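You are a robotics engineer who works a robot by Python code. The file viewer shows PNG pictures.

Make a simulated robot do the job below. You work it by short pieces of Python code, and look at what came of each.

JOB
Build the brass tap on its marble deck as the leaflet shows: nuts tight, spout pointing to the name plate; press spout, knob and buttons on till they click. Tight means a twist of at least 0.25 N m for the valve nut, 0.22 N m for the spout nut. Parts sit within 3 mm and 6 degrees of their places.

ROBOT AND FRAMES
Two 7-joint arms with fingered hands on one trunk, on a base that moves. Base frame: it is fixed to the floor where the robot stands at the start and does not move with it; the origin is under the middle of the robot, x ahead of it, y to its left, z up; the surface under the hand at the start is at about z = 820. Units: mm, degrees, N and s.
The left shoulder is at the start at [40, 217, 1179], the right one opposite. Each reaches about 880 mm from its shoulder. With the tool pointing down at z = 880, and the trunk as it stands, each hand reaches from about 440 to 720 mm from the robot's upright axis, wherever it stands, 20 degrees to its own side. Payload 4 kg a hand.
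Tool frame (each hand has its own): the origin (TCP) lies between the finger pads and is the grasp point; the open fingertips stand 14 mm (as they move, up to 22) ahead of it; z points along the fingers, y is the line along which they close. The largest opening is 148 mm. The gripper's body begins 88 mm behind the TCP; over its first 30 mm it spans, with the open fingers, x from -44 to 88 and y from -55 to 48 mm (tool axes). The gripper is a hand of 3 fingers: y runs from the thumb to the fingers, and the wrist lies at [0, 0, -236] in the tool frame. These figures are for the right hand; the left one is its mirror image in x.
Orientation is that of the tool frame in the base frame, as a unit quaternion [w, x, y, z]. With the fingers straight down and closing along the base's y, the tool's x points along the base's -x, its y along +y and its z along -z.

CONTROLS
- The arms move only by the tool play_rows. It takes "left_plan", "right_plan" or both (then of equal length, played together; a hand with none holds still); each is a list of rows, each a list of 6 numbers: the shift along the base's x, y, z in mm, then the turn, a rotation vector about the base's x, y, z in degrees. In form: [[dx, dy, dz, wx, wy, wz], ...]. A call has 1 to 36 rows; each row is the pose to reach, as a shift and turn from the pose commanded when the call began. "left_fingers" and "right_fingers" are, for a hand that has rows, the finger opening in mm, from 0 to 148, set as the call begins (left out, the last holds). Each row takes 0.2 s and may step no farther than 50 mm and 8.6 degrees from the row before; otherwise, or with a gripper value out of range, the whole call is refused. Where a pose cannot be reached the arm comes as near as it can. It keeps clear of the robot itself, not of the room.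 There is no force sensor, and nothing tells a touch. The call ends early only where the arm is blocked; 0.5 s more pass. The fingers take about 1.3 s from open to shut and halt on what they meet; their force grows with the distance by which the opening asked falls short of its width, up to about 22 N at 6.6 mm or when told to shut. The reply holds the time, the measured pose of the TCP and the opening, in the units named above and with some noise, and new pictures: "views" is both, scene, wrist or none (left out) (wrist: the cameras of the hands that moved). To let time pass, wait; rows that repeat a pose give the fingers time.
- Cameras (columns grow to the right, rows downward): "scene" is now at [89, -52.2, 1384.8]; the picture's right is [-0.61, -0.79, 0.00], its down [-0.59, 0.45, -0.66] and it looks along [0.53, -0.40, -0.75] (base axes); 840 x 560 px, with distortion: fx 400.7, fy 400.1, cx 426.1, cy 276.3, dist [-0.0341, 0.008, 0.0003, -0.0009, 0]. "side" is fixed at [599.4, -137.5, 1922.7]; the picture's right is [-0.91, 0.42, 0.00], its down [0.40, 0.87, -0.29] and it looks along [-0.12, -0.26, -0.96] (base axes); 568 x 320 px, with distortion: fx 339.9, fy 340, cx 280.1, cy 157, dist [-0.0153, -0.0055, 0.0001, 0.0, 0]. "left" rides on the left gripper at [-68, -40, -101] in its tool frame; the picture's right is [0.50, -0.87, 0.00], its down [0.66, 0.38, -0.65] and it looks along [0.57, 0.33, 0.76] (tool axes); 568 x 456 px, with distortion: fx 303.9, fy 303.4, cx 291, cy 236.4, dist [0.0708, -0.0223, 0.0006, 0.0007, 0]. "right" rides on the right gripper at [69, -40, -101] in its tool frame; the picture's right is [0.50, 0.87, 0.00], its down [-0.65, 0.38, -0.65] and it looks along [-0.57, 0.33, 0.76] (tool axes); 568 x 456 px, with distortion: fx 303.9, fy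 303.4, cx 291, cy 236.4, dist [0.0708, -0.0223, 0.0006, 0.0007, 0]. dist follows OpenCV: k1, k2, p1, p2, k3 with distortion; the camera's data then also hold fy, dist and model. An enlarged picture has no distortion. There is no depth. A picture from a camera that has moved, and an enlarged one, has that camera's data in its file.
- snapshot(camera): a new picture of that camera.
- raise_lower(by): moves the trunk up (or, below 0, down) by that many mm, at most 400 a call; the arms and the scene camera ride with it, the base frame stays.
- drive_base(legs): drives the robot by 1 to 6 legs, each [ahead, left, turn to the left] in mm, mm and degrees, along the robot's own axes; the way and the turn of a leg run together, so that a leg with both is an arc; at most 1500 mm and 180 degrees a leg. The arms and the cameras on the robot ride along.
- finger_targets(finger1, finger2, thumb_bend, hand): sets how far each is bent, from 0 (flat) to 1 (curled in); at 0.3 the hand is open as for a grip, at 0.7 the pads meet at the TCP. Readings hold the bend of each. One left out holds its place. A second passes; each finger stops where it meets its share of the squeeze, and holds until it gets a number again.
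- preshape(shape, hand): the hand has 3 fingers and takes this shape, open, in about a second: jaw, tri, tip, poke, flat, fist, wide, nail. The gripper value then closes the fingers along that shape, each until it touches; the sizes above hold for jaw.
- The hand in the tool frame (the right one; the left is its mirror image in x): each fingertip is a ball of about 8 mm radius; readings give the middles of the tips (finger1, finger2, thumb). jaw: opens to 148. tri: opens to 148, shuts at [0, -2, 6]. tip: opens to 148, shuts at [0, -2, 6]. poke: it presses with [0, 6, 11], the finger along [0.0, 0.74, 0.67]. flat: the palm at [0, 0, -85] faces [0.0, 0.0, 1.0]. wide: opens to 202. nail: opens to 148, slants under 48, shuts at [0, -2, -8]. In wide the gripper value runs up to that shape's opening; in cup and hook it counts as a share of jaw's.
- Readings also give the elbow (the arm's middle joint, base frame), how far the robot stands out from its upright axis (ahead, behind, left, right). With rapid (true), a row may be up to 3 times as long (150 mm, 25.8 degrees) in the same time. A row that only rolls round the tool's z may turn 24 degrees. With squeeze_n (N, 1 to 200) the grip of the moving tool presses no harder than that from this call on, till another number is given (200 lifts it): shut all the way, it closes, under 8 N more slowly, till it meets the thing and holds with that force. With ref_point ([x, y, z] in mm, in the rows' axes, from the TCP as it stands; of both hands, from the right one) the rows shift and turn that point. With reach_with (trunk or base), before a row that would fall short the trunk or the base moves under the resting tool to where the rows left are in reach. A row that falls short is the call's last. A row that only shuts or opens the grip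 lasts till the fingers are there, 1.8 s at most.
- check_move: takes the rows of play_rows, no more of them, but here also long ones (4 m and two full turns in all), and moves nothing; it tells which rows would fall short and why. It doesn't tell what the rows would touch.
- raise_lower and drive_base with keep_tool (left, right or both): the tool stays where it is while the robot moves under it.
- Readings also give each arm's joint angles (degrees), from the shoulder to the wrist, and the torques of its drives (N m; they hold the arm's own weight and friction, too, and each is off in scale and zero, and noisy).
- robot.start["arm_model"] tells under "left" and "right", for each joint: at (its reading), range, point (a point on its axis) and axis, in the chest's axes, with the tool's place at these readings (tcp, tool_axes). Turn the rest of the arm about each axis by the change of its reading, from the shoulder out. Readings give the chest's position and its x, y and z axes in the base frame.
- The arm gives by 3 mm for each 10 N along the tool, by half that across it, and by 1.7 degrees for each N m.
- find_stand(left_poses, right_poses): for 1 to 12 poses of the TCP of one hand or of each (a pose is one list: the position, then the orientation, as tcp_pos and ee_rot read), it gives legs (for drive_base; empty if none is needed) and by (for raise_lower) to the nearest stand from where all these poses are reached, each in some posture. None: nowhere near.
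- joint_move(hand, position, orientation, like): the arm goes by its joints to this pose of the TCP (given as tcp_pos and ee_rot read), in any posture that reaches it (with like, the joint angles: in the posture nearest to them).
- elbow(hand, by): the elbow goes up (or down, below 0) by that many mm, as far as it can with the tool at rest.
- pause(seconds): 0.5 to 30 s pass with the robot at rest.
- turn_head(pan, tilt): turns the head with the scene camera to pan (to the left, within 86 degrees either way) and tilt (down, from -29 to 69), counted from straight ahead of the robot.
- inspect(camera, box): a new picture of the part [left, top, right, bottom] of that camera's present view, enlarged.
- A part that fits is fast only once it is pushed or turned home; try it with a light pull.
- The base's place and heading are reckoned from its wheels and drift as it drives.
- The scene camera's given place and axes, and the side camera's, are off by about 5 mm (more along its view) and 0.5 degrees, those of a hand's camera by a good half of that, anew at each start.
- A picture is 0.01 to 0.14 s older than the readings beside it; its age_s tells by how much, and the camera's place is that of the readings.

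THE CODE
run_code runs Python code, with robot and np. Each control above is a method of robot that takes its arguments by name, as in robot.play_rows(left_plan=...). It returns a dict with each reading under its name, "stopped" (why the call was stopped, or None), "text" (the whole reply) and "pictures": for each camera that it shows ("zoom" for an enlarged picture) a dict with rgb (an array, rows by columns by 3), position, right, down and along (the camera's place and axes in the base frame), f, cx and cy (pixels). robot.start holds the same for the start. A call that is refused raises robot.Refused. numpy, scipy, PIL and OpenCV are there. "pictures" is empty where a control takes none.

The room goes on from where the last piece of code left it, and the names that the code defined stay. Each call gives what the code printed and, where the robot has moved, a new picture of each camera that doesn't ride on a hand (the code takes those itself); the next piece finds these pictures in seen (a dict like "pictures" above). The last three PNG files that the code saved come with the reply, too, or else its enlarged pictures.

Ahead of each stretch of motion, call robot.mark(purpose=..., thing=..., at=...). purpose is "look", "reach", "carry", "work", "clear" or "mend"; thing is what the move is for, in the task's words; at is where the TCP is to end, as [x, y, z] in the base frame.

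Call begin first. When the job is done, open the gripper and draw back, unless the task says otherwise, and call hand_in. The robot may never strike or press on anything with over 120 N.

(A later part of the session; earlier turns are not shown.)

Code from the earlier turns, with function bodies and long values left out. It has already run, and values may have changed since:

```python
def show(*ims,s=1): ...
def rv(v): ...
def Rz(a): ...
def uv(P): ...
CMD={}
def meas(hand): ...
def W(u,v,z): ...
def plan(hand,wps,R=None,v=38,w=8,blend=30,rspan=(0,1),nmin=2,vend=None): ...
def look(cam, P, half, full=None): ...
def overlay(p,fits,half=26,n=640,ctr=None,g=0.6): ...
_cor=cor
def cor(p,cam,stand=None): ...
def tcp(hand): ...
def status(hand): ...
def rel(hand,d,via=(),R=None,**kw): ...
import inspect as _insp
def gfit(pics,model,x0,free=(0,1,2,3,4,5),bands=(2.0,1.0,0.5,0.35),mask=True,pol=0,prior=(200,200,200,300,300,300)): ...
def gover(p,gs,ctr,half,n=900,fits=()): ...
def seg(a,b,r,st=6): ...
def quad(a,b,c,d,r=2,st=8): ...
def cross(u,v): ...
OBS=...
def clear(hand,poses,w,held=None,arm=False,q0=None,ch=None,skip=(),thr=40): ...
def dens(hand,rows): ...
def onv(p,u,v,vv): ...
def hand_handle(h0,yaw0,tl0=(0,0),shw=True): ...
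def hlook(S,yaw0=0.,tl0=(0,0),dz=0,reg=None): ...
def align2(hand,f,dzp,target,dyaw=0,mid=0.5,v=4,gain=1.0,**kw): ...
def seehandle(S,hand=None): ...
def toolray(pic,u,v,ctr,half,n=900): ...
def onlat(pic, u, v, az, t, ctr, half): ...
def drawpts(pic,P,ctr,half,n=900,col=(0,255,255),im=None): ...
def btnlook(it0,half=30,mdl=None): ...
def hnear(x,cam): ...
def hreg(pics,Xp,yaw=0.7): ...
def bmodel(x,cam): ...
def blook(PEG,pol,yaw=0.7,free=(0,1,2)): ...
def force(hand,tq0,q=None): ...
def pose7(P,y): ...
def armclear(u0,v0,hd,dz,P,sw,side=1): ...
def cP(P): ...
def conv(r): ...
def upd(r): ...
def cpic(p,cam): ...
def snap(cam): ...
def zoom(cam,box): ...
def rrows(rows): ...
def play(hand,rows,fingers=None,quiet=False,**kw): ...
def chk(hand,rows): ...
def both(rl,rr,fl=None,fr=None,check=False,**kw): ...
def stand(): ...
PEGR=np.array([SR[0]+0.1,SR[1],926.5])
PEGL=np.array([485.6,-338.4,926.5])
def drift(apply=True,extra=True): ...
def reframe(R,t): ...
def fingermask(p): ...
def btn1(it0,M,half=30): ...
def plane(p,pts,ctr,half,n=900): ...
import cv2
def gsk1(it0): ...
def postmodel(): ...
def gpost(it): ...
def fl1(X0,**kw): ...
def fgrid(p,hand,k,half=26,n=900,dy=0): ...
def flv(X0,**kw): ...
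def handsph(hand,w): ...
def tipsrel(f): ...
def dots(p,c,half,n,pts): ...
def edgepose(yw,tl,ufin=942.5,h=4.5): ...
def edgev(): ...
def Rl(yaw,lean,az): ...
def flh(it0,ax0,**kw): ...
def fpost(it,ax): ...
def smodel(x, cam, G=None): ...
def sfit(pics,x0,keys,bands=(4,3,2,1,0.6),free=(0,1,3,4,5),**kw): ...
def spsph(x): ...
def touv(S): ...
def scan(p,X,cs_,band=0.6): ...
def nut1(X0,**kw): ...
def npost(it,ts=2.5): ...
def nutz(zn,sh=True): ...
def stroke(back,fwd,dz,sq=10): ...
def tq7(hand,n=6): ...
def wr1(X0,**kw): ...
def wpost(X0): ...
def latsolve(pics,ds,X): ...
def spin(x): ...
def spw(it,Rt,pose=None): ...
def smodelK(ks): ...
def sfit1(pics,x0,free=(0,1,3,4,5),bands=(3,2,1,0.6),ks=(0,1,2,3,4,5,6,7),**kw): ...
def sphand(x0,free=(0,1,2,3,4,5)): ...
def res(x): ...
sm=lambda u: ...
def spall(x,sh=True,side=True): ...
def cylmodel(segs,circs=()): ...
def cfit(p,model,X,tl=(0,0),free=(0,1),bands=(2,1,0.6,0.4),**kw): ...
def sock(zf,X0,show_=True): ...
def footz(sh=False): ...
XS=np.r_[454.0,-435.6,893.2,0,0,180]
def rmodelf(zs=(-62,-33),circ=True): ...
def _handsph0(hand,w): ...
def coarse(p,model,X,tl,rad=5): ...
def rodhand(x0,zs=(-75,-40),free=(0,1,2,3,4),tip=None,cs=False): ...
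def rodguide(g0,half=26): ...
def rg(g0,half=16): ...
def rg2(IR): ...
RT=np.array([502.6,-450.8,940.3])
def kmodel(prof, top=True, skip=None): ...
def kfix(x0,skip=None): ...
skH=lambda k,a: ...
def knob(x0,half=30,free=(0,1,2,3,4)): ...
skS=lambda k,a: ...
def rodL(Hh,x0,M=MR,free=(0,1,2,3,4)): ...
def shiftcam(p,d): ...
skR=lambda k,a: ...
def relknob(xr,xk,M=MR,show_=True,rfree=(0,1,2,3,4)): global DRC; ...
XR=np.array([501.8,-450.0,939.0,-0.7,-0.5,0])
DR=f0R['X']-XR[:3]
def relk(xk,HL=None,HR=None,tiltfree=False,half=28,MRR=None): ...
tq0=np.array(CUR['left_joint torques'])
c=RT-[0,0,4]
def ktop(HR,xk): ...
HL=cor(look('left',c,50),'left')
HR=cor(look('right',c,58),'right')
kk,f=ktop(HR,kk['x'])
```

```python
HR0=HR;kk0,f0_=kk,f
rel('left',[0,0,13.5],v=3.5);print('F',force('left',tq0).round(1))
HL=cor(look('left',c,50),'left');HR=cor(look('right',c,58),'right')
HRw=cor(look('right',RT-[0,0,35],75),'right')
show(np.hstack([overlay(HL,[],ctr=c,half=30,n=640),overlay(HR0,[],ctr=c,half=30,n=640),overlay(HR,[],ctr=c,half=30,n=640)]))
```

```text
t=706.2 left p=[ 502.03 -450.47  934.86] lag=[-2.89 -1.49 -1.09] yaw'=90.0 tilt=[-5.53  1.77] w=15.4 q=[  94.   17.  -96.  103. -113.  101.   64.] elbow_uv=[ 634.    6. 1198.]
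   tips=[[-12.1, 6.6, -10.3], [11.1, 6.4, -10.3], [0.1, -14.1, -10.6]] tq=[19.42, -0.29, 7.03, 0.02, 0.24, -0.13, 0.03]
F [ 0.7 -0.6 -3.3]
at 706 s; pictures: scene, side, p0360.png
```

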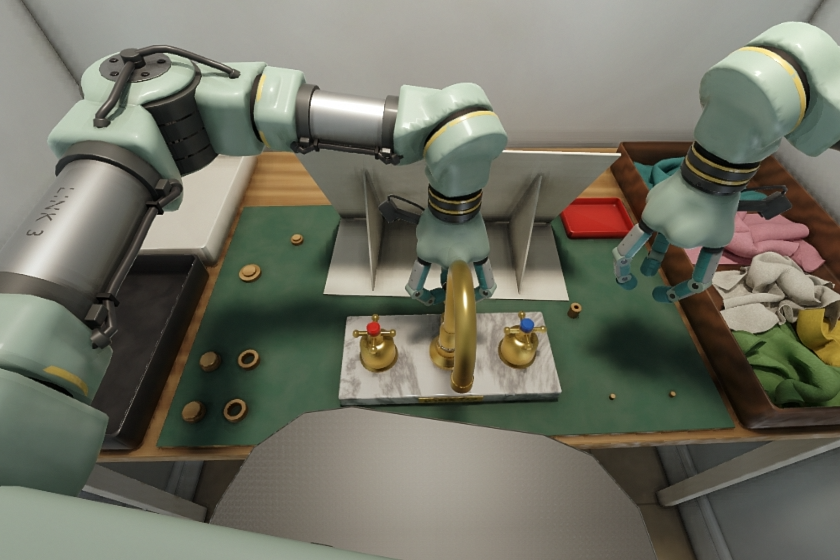

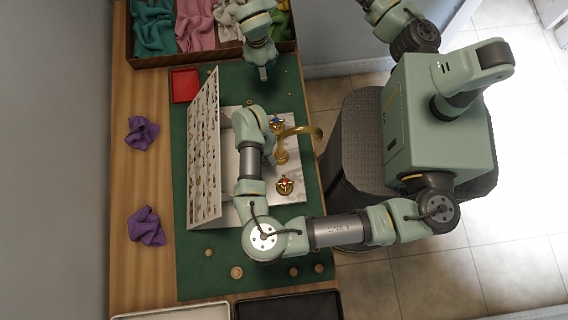

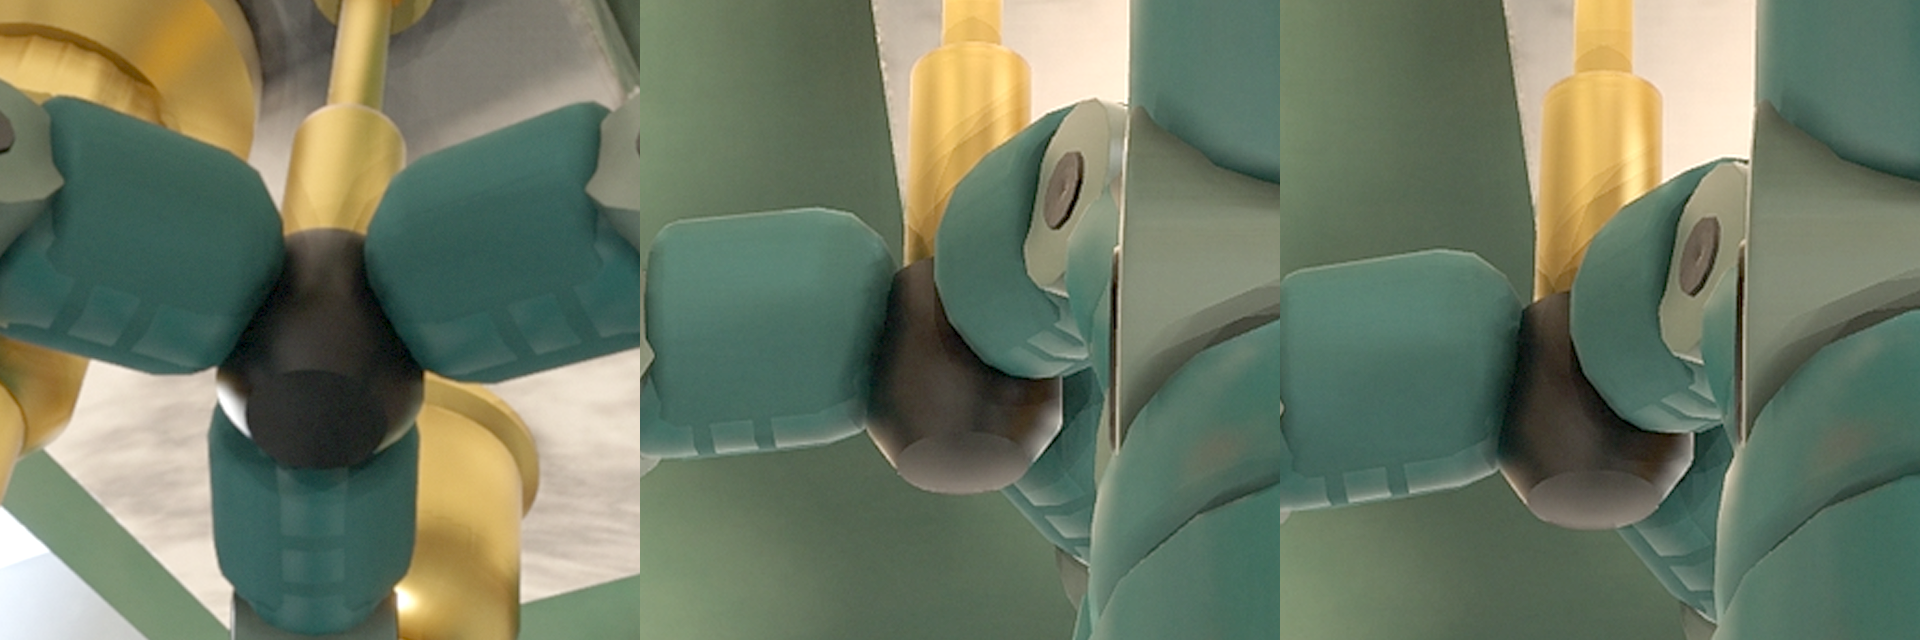

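```python
def gap(HR,dz):
    # rod (head bottom edge) and knob top, both on the plane through the rod's axis
    x0=np.r_[XR[:3]+DR+[0,0,dz-0.6],0,-0.5,0]
    Mh=cylmodel([(6,-27,-18),(3,-58,-42)],[(6,-30,-70,70)])
    x0[:3]=coarse(HR,Mh,x0[:3],x0[3:5],rad=2.25)['x'][:3]
    f=cfit([HR],Mh,x0[:3],tl=x0[3:5],free=(0,2,3),bands=(1,0.6,0.4))
    x=np.r_[f['X']+[0.3,0,9],1,-0.5,0];M=kfix(x,skR);x[:3]=coarse(HR,M,x[:3],x[3:5],rad=3.0)['x'][:3]
    k=gfit([HR],kfix(x,skR),x,free=(0,2,3),bands=(1,0.6,0.4))
    o=HR['position'];e=(f['X']-o)*[1,1,0];e/=np.linalg.norm(e);r=k['X']-o;X=o+r*((f['X']-o)@e)/(r@e)
    r2=f['X']-o;X2=o+r2*((XR[:3]+DR-o)@e)/(r2@e)
    print('rod top z %.2f'%X2[2],'knob top - rod top',(X-f['X']).round(2),'mad %.2f %.2f'%(f['mad'],k['mad']));return f,k
a0=gap(HR0,0);a1=gap(HR,3)
show(np.hstack([gover(HR0,list(a0),c,30,n=900),gover(HR,list(a1),c,30,n=900)]))
```

```text
rod top z 941.57 knob top - rod top [ 0.5  -0.2   8.63] mad 0.07 0.04
rod top z 944.67 knob top - rod top [-0.11  0.04  8.79] mad 0.05 0.07
at 706 s; pictures: p0361.png
```

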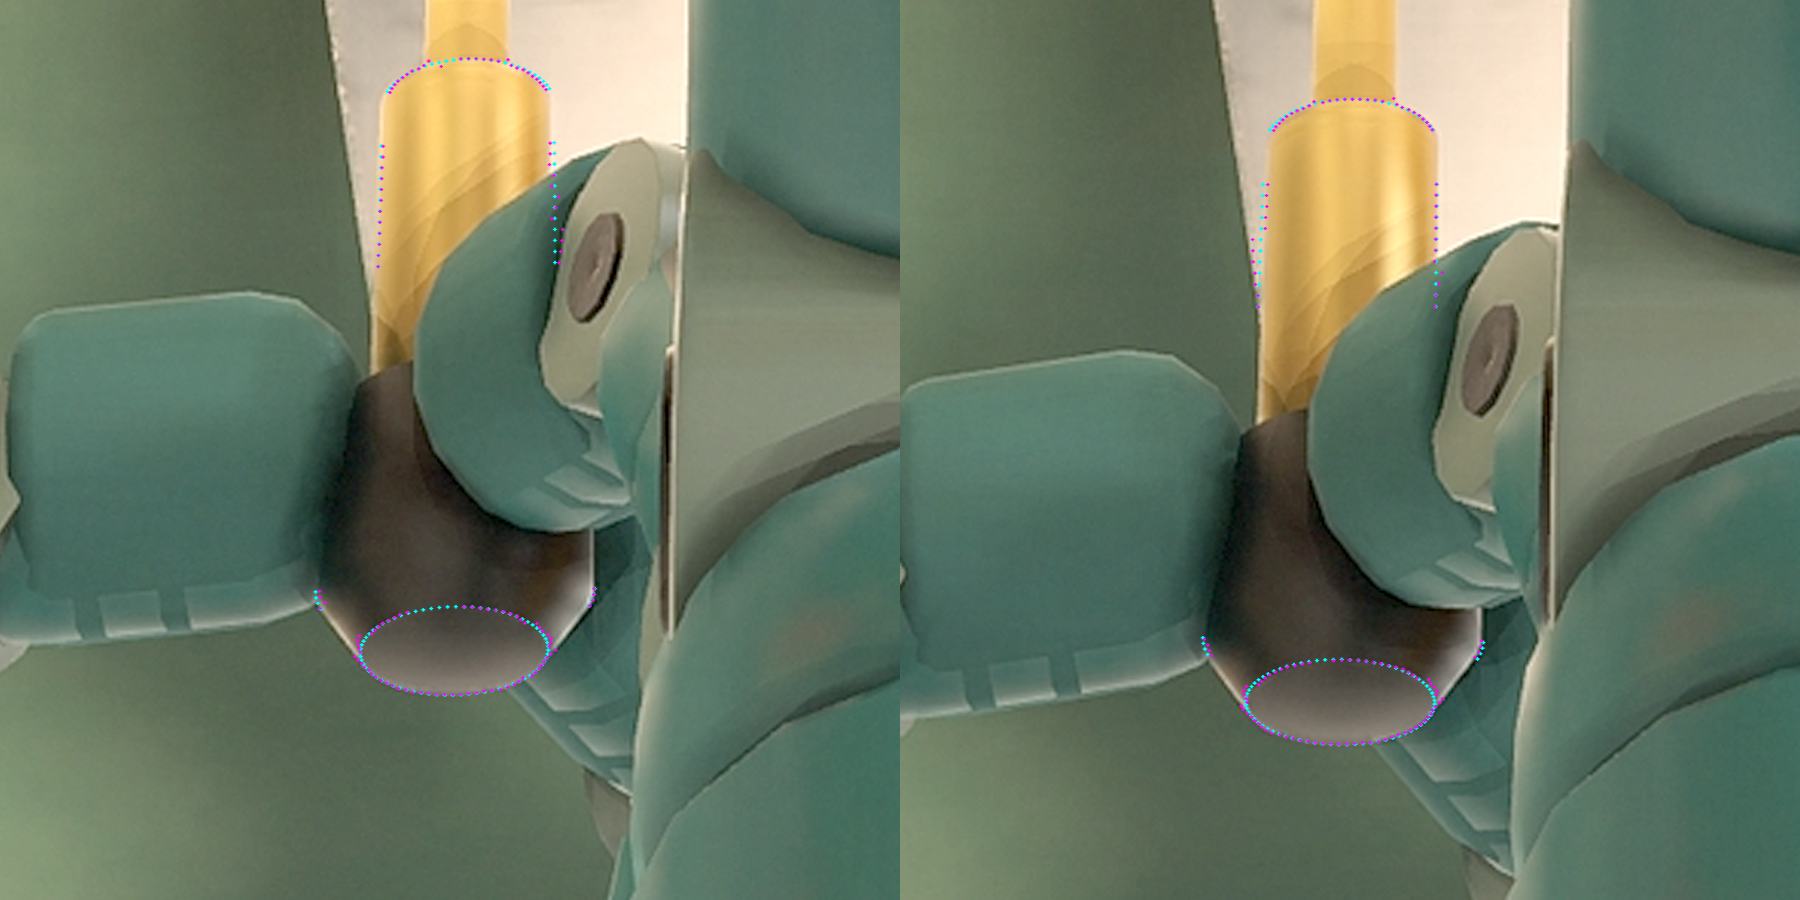

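```python
rel('left',[0,0,-7.0],v=3);print('F',force('left',tq0).round(1))
HR=cor(look('right',c,58),'right');a2=gap(HR,0)
u_=uv(XR[:3]);OBS['rod']=np.r_[seg((u_[0],u_[1],875),(u_[0],u_[1],910),3,10),seg((u_[0],u_[1],914),(u_[0],u_[1],929),6,5),seg((u_[0],u_[1],938),(u_[0],u_[1],942),9,2)]
p=CMD['left'][0];ax=-CMD['left'][1][:,2]
r0=np.array([[0,0,1.0,0,0,0],[0,0,2,0,0,0],[0,0,3,0,0,0]],float)
sv=CMD['left'];CMD['left']=(p+r0[-1,:3],sv[1])
off=sv[0]-tcp('left');off[2]=0
rl=plan('left',[p+[0,0,3]+ax*46,W(626,-180,992)+off,W(590,-20,1005)+off],R=Rl(120,3,0),v=34,blend=14,rspan=(0.4,1))
CMD['left']=sv
rl=np.r_[r0,rl+r0[-1]];print(np.round(rl,1))
pm=tcp('left')-[0,0,2];Rm=meas('left')[1]
clear('left',[(pm+r[:3],rv(np.radians(r[3:]))@Rm) for r in rl[2:]],36,arm=True,skip=('knob',),thr=45)
r=robot.check_move(left_plan=rrows(rl));print(r['text'].split('\nleft fingertips')[0])
```

```text
t=707.3 left p=[ 499.55 -452.39  931.53] lag=[-2.99 -2.49  2.61] yaw'=89.9 tilt=[-5.55  1.73] w=16.3 q=[  93.   17.  -96.  102. -114.  100.   64.] elbow_uv=[ 630.    2. 1196.]
   tips=[[-11.1, 6.0, -10.0], [10.8, 5.9, -10.8], [0.1, -14.1, -10.6]] tq=[16.2, -0.68, 5.46, 0.13, 0.04, -0.25, 0.04]
F [ 0.8 -0.1  3.2]
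rod top z 941.48 knob top - rod top [ 0.05 -0.02  8.76] mad 0.07 0.06
[[  0.    0.    1.    0.    0.    0. ]
 [  0.    0.    2.    0.    0.    0. ]
 [  0.    0.    3.    0.    0.    0. ]
 [  1.2  -0.4  15.3   0.    0.    0. ]
 [  3.9  -0.7  39.7   0.    0.    0. ]
 [ 14.3  22.5  52.8   0.    0.    0. ]
 [ 25.7  50.7  57.5   0.    0.    0. ]
 [ 37.1  78.9  62.2   0.1  -0.1   1.2]
 [ 43.2 108.8  65.5   0.3  -0.7   6.2]
 [ 45.9 139.4  68.    0.5  -1.3  11.2]
 [ 48.7 170.   70.4   0.7  -1.9  16.3]
 [ 51.4 200.6  72.8   1.   -2.5  21.3]
 [ 53.7 226.8  74.9   1.2  -3.   25.6]
 [ 55.3 244.2  76.3   1.3  -3.3  28.5]
 [ 56.1 253.   77.    1.3  -3.5  29.9]]
{'leaflet': (33.7, 4, [673, -154, 1087]), 'valveL': (39.2, 0, [591, -236, 948]), 'post': (30.3, 0, [601, -255, 942]), 'valveR': (36.6, 0, [591, -320, 948]), 'rod': (4.8, 0, [601, -255, 942]), 'spout': (2.7, 0, [593, -278, 1043])}
every row is in reach
at 707 s; pictures: scene, side, 2257_zoom.png
```

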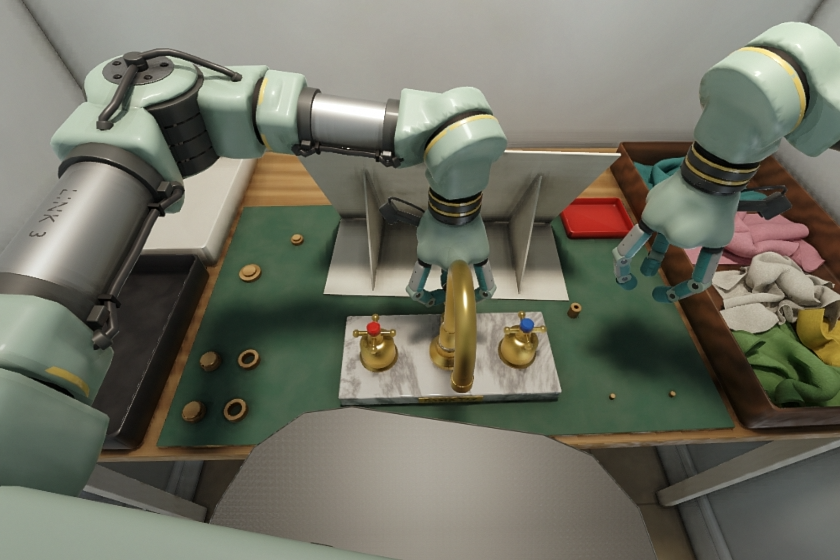

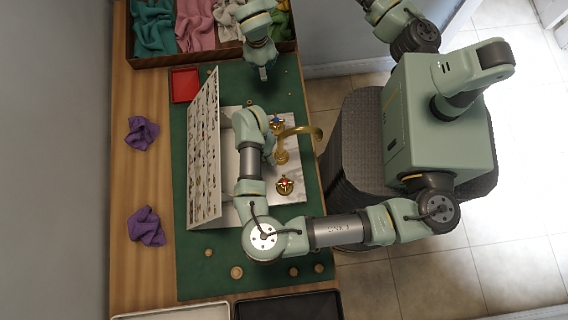

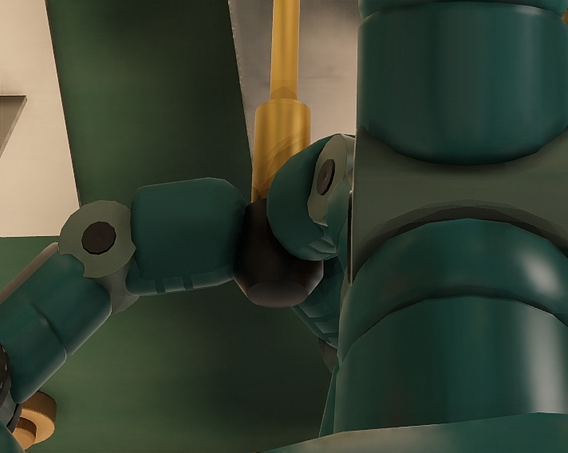

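```python
robot.mark(purpose='clear',thing='knob',at=W(590,-20,1005).round(1).tolist())
play('left',rl,35)
HR=cor(look('right',RT-[0,0,25],70),'right');S3=cor(look('side',RT-[0,0,30],80),'side');HLf=snap('left')
show(np.hstack([overlay(HR,[],ctr=RT-[0,0,25],half=55,n=800)[::-1,::-1],overlay(S3,[],ctr=RT-[0,0,30],half=70,n=800)]))
show(HLf['rgb'])
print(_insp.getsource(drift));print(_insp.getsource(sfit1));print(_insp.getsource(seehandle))
```

```text
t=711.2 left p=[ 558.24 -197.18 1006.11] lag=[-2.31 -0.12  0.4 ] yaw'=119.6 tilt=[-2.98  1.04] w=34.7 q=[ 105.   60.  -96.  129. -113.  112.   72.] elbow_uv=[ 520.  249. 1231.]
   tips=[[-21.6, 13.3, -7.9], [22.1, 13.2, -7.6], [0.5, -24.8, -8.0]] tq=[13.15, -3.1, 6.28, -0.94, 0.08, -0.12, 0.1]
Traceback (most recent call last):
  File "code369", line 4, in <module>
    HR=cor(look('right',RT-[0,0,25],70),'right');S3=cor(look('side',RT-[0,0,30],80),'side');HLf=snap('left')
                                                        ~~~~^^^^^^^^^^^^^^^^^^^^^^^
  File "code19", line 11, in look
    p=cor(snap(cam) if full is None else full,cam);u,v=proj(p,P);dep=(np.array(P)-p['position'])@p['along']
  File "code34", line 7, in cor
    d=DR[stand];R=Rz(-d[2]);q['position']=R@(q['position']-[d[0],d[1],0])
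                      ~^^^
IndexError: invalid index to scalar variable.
at 711 s; pictures: scene, side, 2263_zoom.png
```

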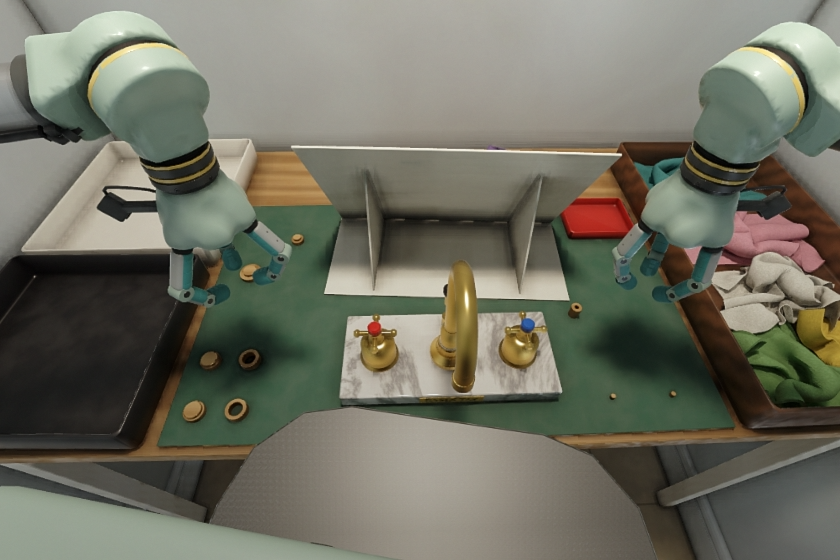

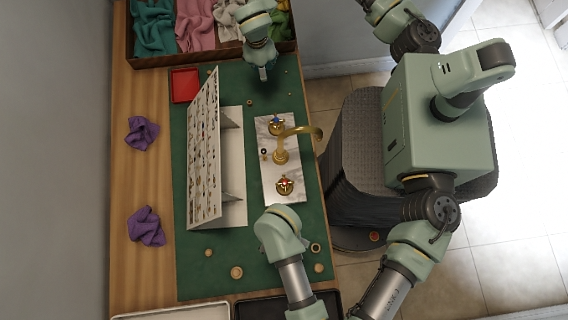

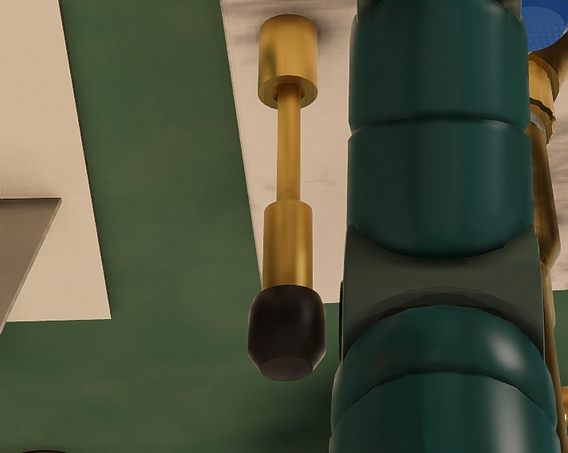

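```python
DRr=DR.copy()
raw=_cor(snap('side'),'side')
a=np.arctan2(S3['right'][1],S3['right'][0])-np.arctan2(raw['right'][1],raw['right'][0]);d2=-np.degrees(a)
dxy=raw['position']-Rz(d2)@S3['position'];print(d2,dxy)
DR={0:np.array([dxy[0],dxy[1],d2])}
cs=XS[:3]+W(-50,0,110)
S=cor(look('scene',cs,150),'scene');S3n=cor(look('side',cs,150),'side')
gs=sfit1([S,S3n],XS);print('before',np.round(XS,2))
show(np.hstack([gover(S,[gs],cs,130,n=900),gover(S3n,[gs],cs,130,n=900)]))
for Pg in (PEGL,PEGR): seehandle(Pg)
```

```text
0.23200289070198638 [-0.38  2.91  0.  ]
foot [ 455.37 -435.48  893.2 ] [ 566.7 -275.4  893.2] tilt [-0.12 -0.18] yaw 179.6 mad 0.15
before [ 454.  -435.6  893.2    0.     0.   180. ]
 reg 0 [ 0.8  -0.39  0.  ] mad 0.05 [(0, 0, 30, -0.01)]
handle X [ 485.78 -337.61  926.5 ] uv [ 565.73 -172.94] tilt [0. 0.] yaw -0.51 mad 0.090 [(0, 1, 13, 0.02), (0, 2, 14, 0.34), (0, 3, 51, 0.05), (0, 4, 24, 0.08)]
 reg 0 [ 0.32 -0.27  0.  ] mad 0.01 [(0, 0, 30, -0.01)]
handle X [ 424.   -532.68  926.5 ] uv [ 566.54 -377.57] tilt [0. 0.] yaw 0.52 mad 0.097 [(0, 1, 11, 0.07), (0, 2, 19, 0.01), (0, 3, 55, 0.06), (0, 4, 23, 0.1)]
at 711 s; pictures: p0362.png, p0363.png, p0364.png
```

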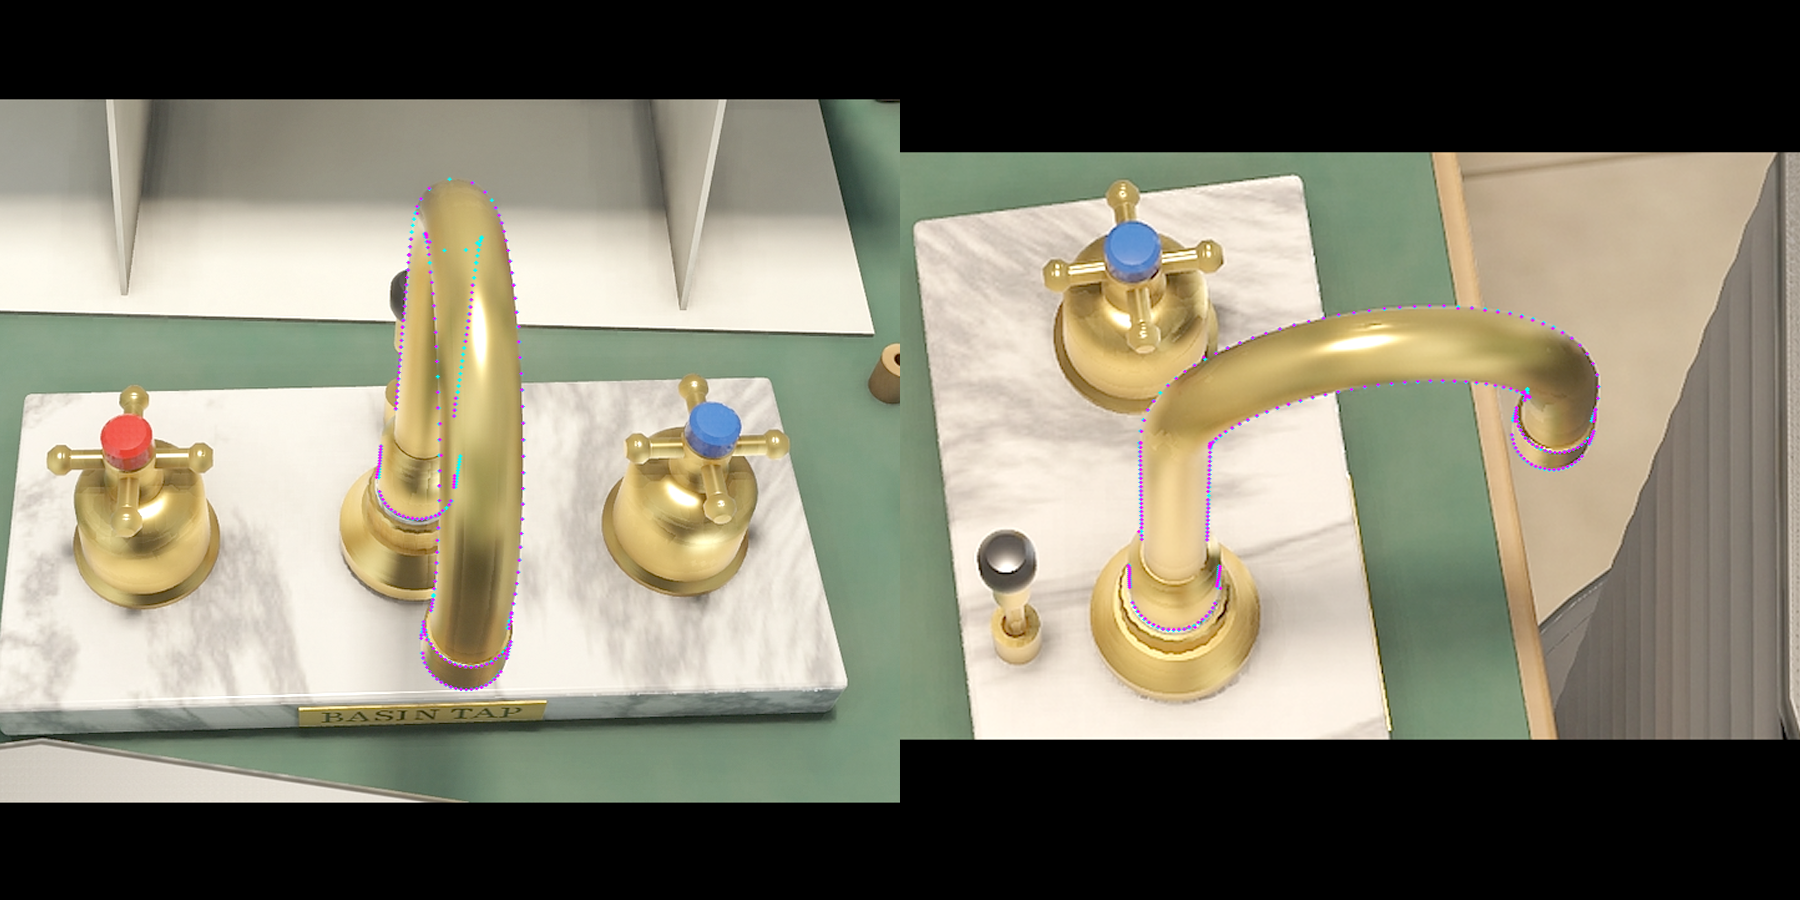

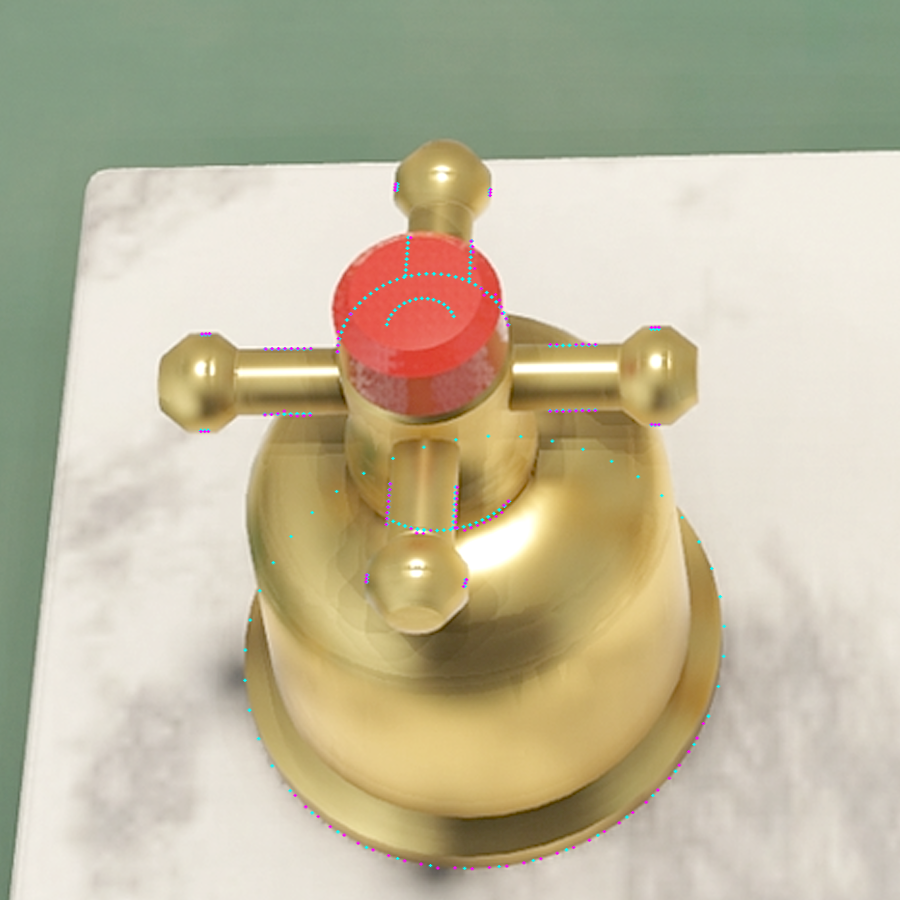

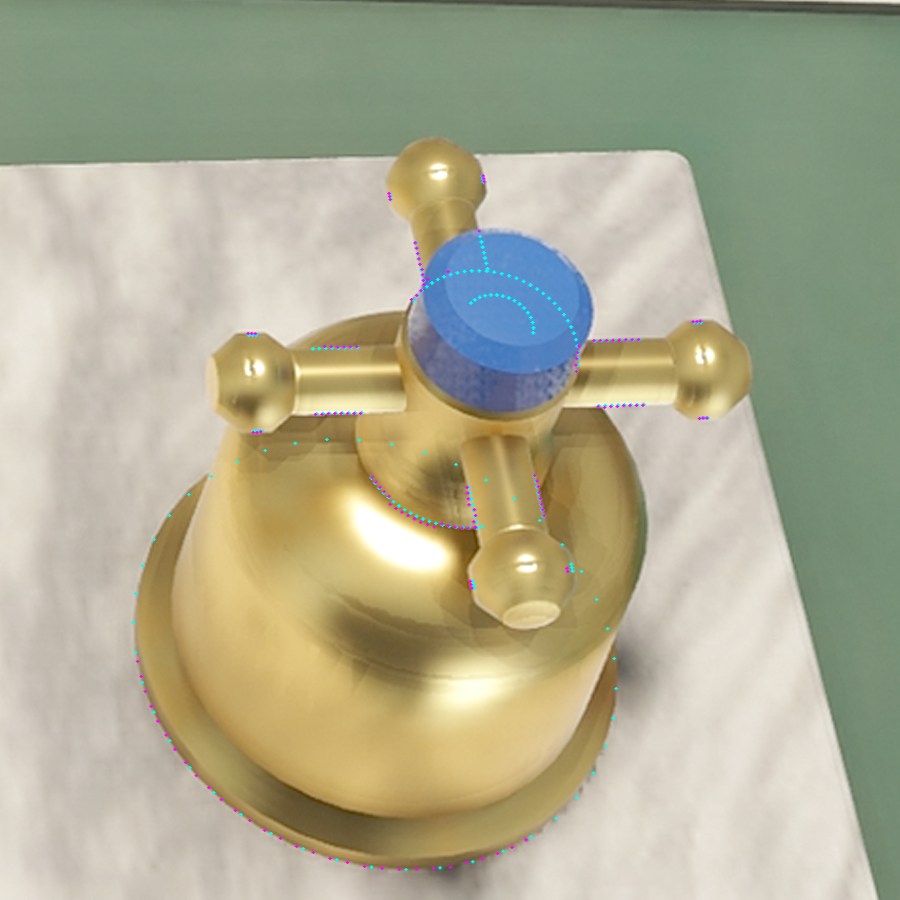

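```python
DRs=DR;DR=DRr
HR=cor(look('right',RT-[0,0,4],58),'right');a3=gap(HR,0)
DR=DRs
HRw=cor(look('right',RT-[0,0,30],80),'right');HLw=cor(look('left',XS[:3]+W(20,0,20),110),'left')
show(np.hstack([overlay(HRw,[],ctr=RT-[0,0,30],half=62,n=900)[::-1,::-1],overlay(HLw,[],ctr=XS[:3]+W(20,0,20),half=90,n=900)[::-1,::-1]]))
z=zoom('side',[110,20,400,320]);show(cv2.resize(z['rgb'],None,fx=2,fy=2,interpolation=cv2.INTER_CUBIC))
status('left');status('right')
```

```text
rod top z 941.26 knob top - rod top [-0.08  0.03  8.79] mad 0.06 0.06
t=711.2 left p=[ 558.24 -197.18 1006.11] lag=[-2.31 -0.12  0.4 ] yaw'=119.6 tilt=[-2.98  1.04] w=34.7 q=[ 105.   60.  -96.  129. -113.  112.   72.] elbow_uv=[ 520.  249. 1231.]
   tips=[[-21.6, 13.3, -7.9], [22.1, 13.2, -7.6], [0.5, -24.8, -8.0]] tq=[13.15, -3.1, 6.28, -0.94, 0.08, -0.12, 0.1]
t=711.2 right p=[ 398.91 -674.92  998.85] lag=[-3.04 -1.36 -0.2 ] yaw'=59.8 tilt=[-2.98  0.95] w=24.5 q=[ 103.   47.  -96.  111. -115.  111.   47.] elbow_uv=[ 409. -727. 1236.]
   tips=[[17.8, 10.0, 5.7], [-16.7, 10.4, 5.4], [0.1, -22.5, 6.2]] tq=[22.49, -1.63, 5.54, -0.94, 0.0, 0.02, -0.03]
at 711 s; pictures: p0365.png, p0366.png
```

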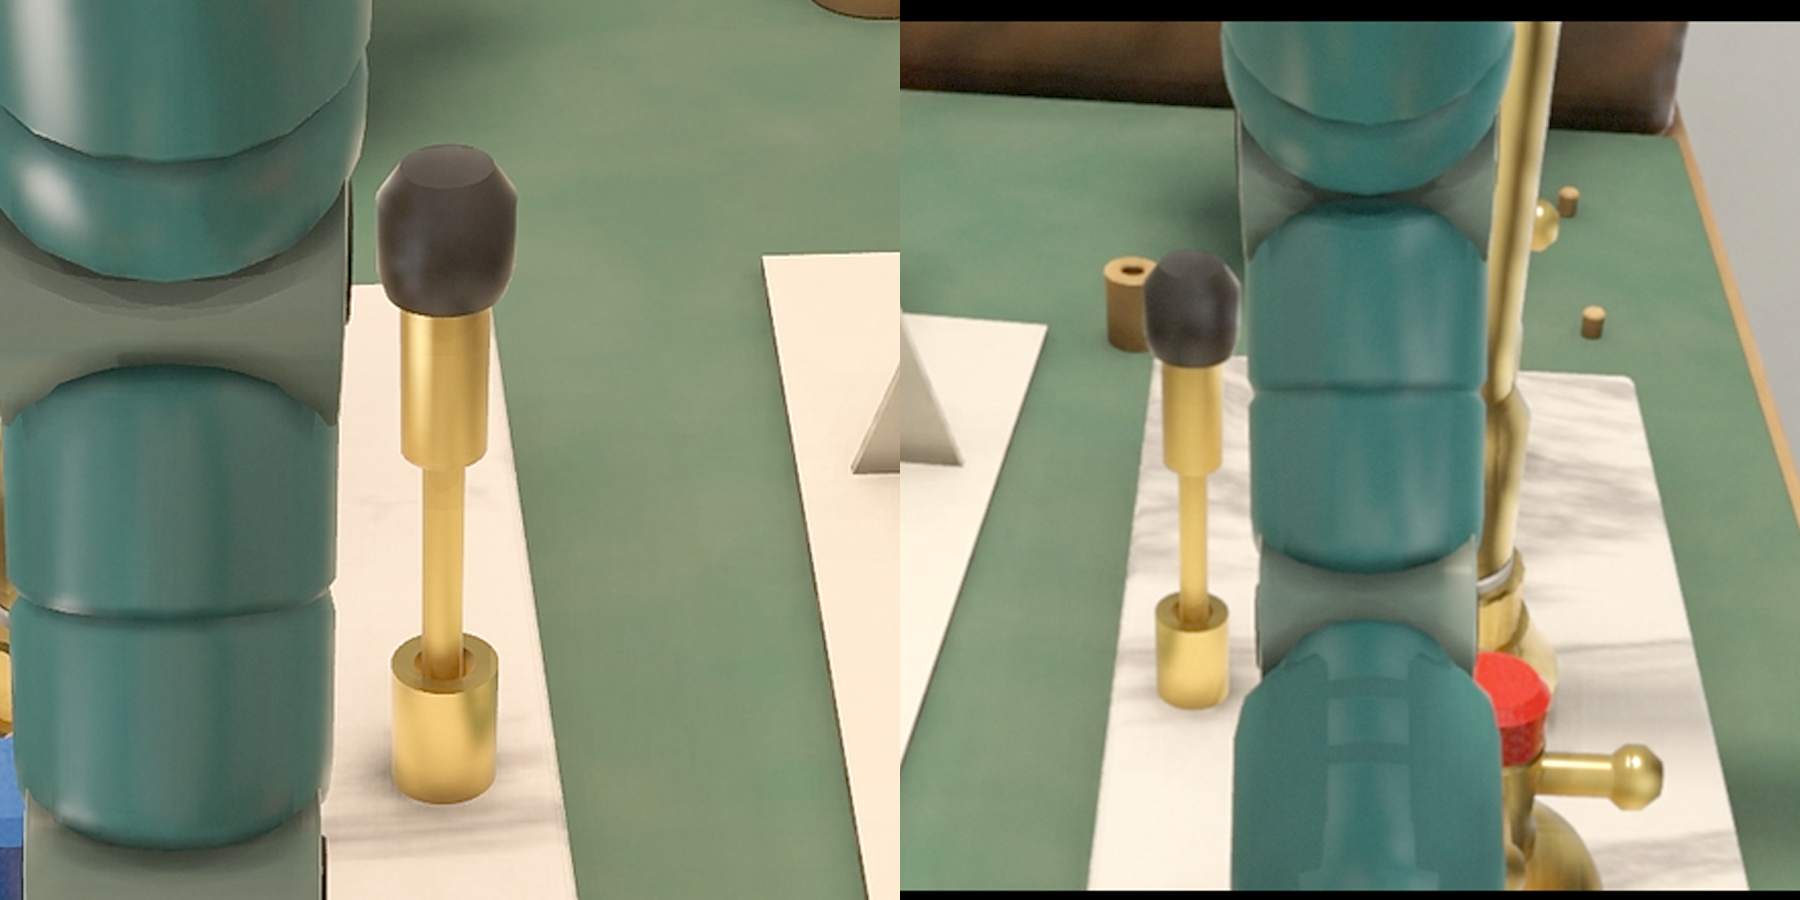

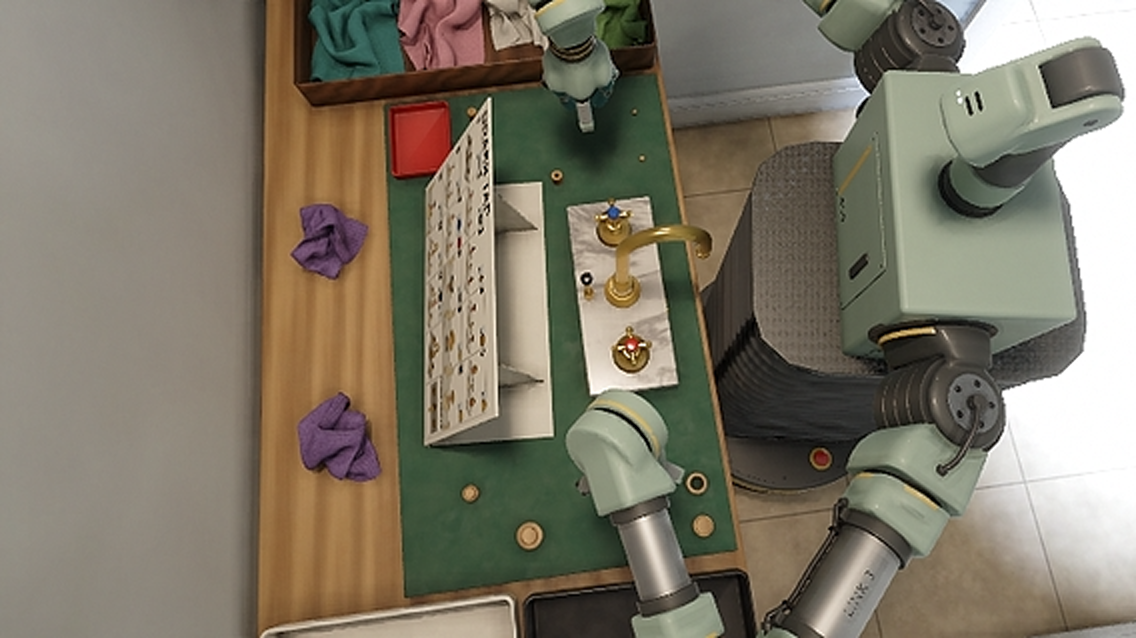

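Request:
hand_in()

```text
Handed in.
```

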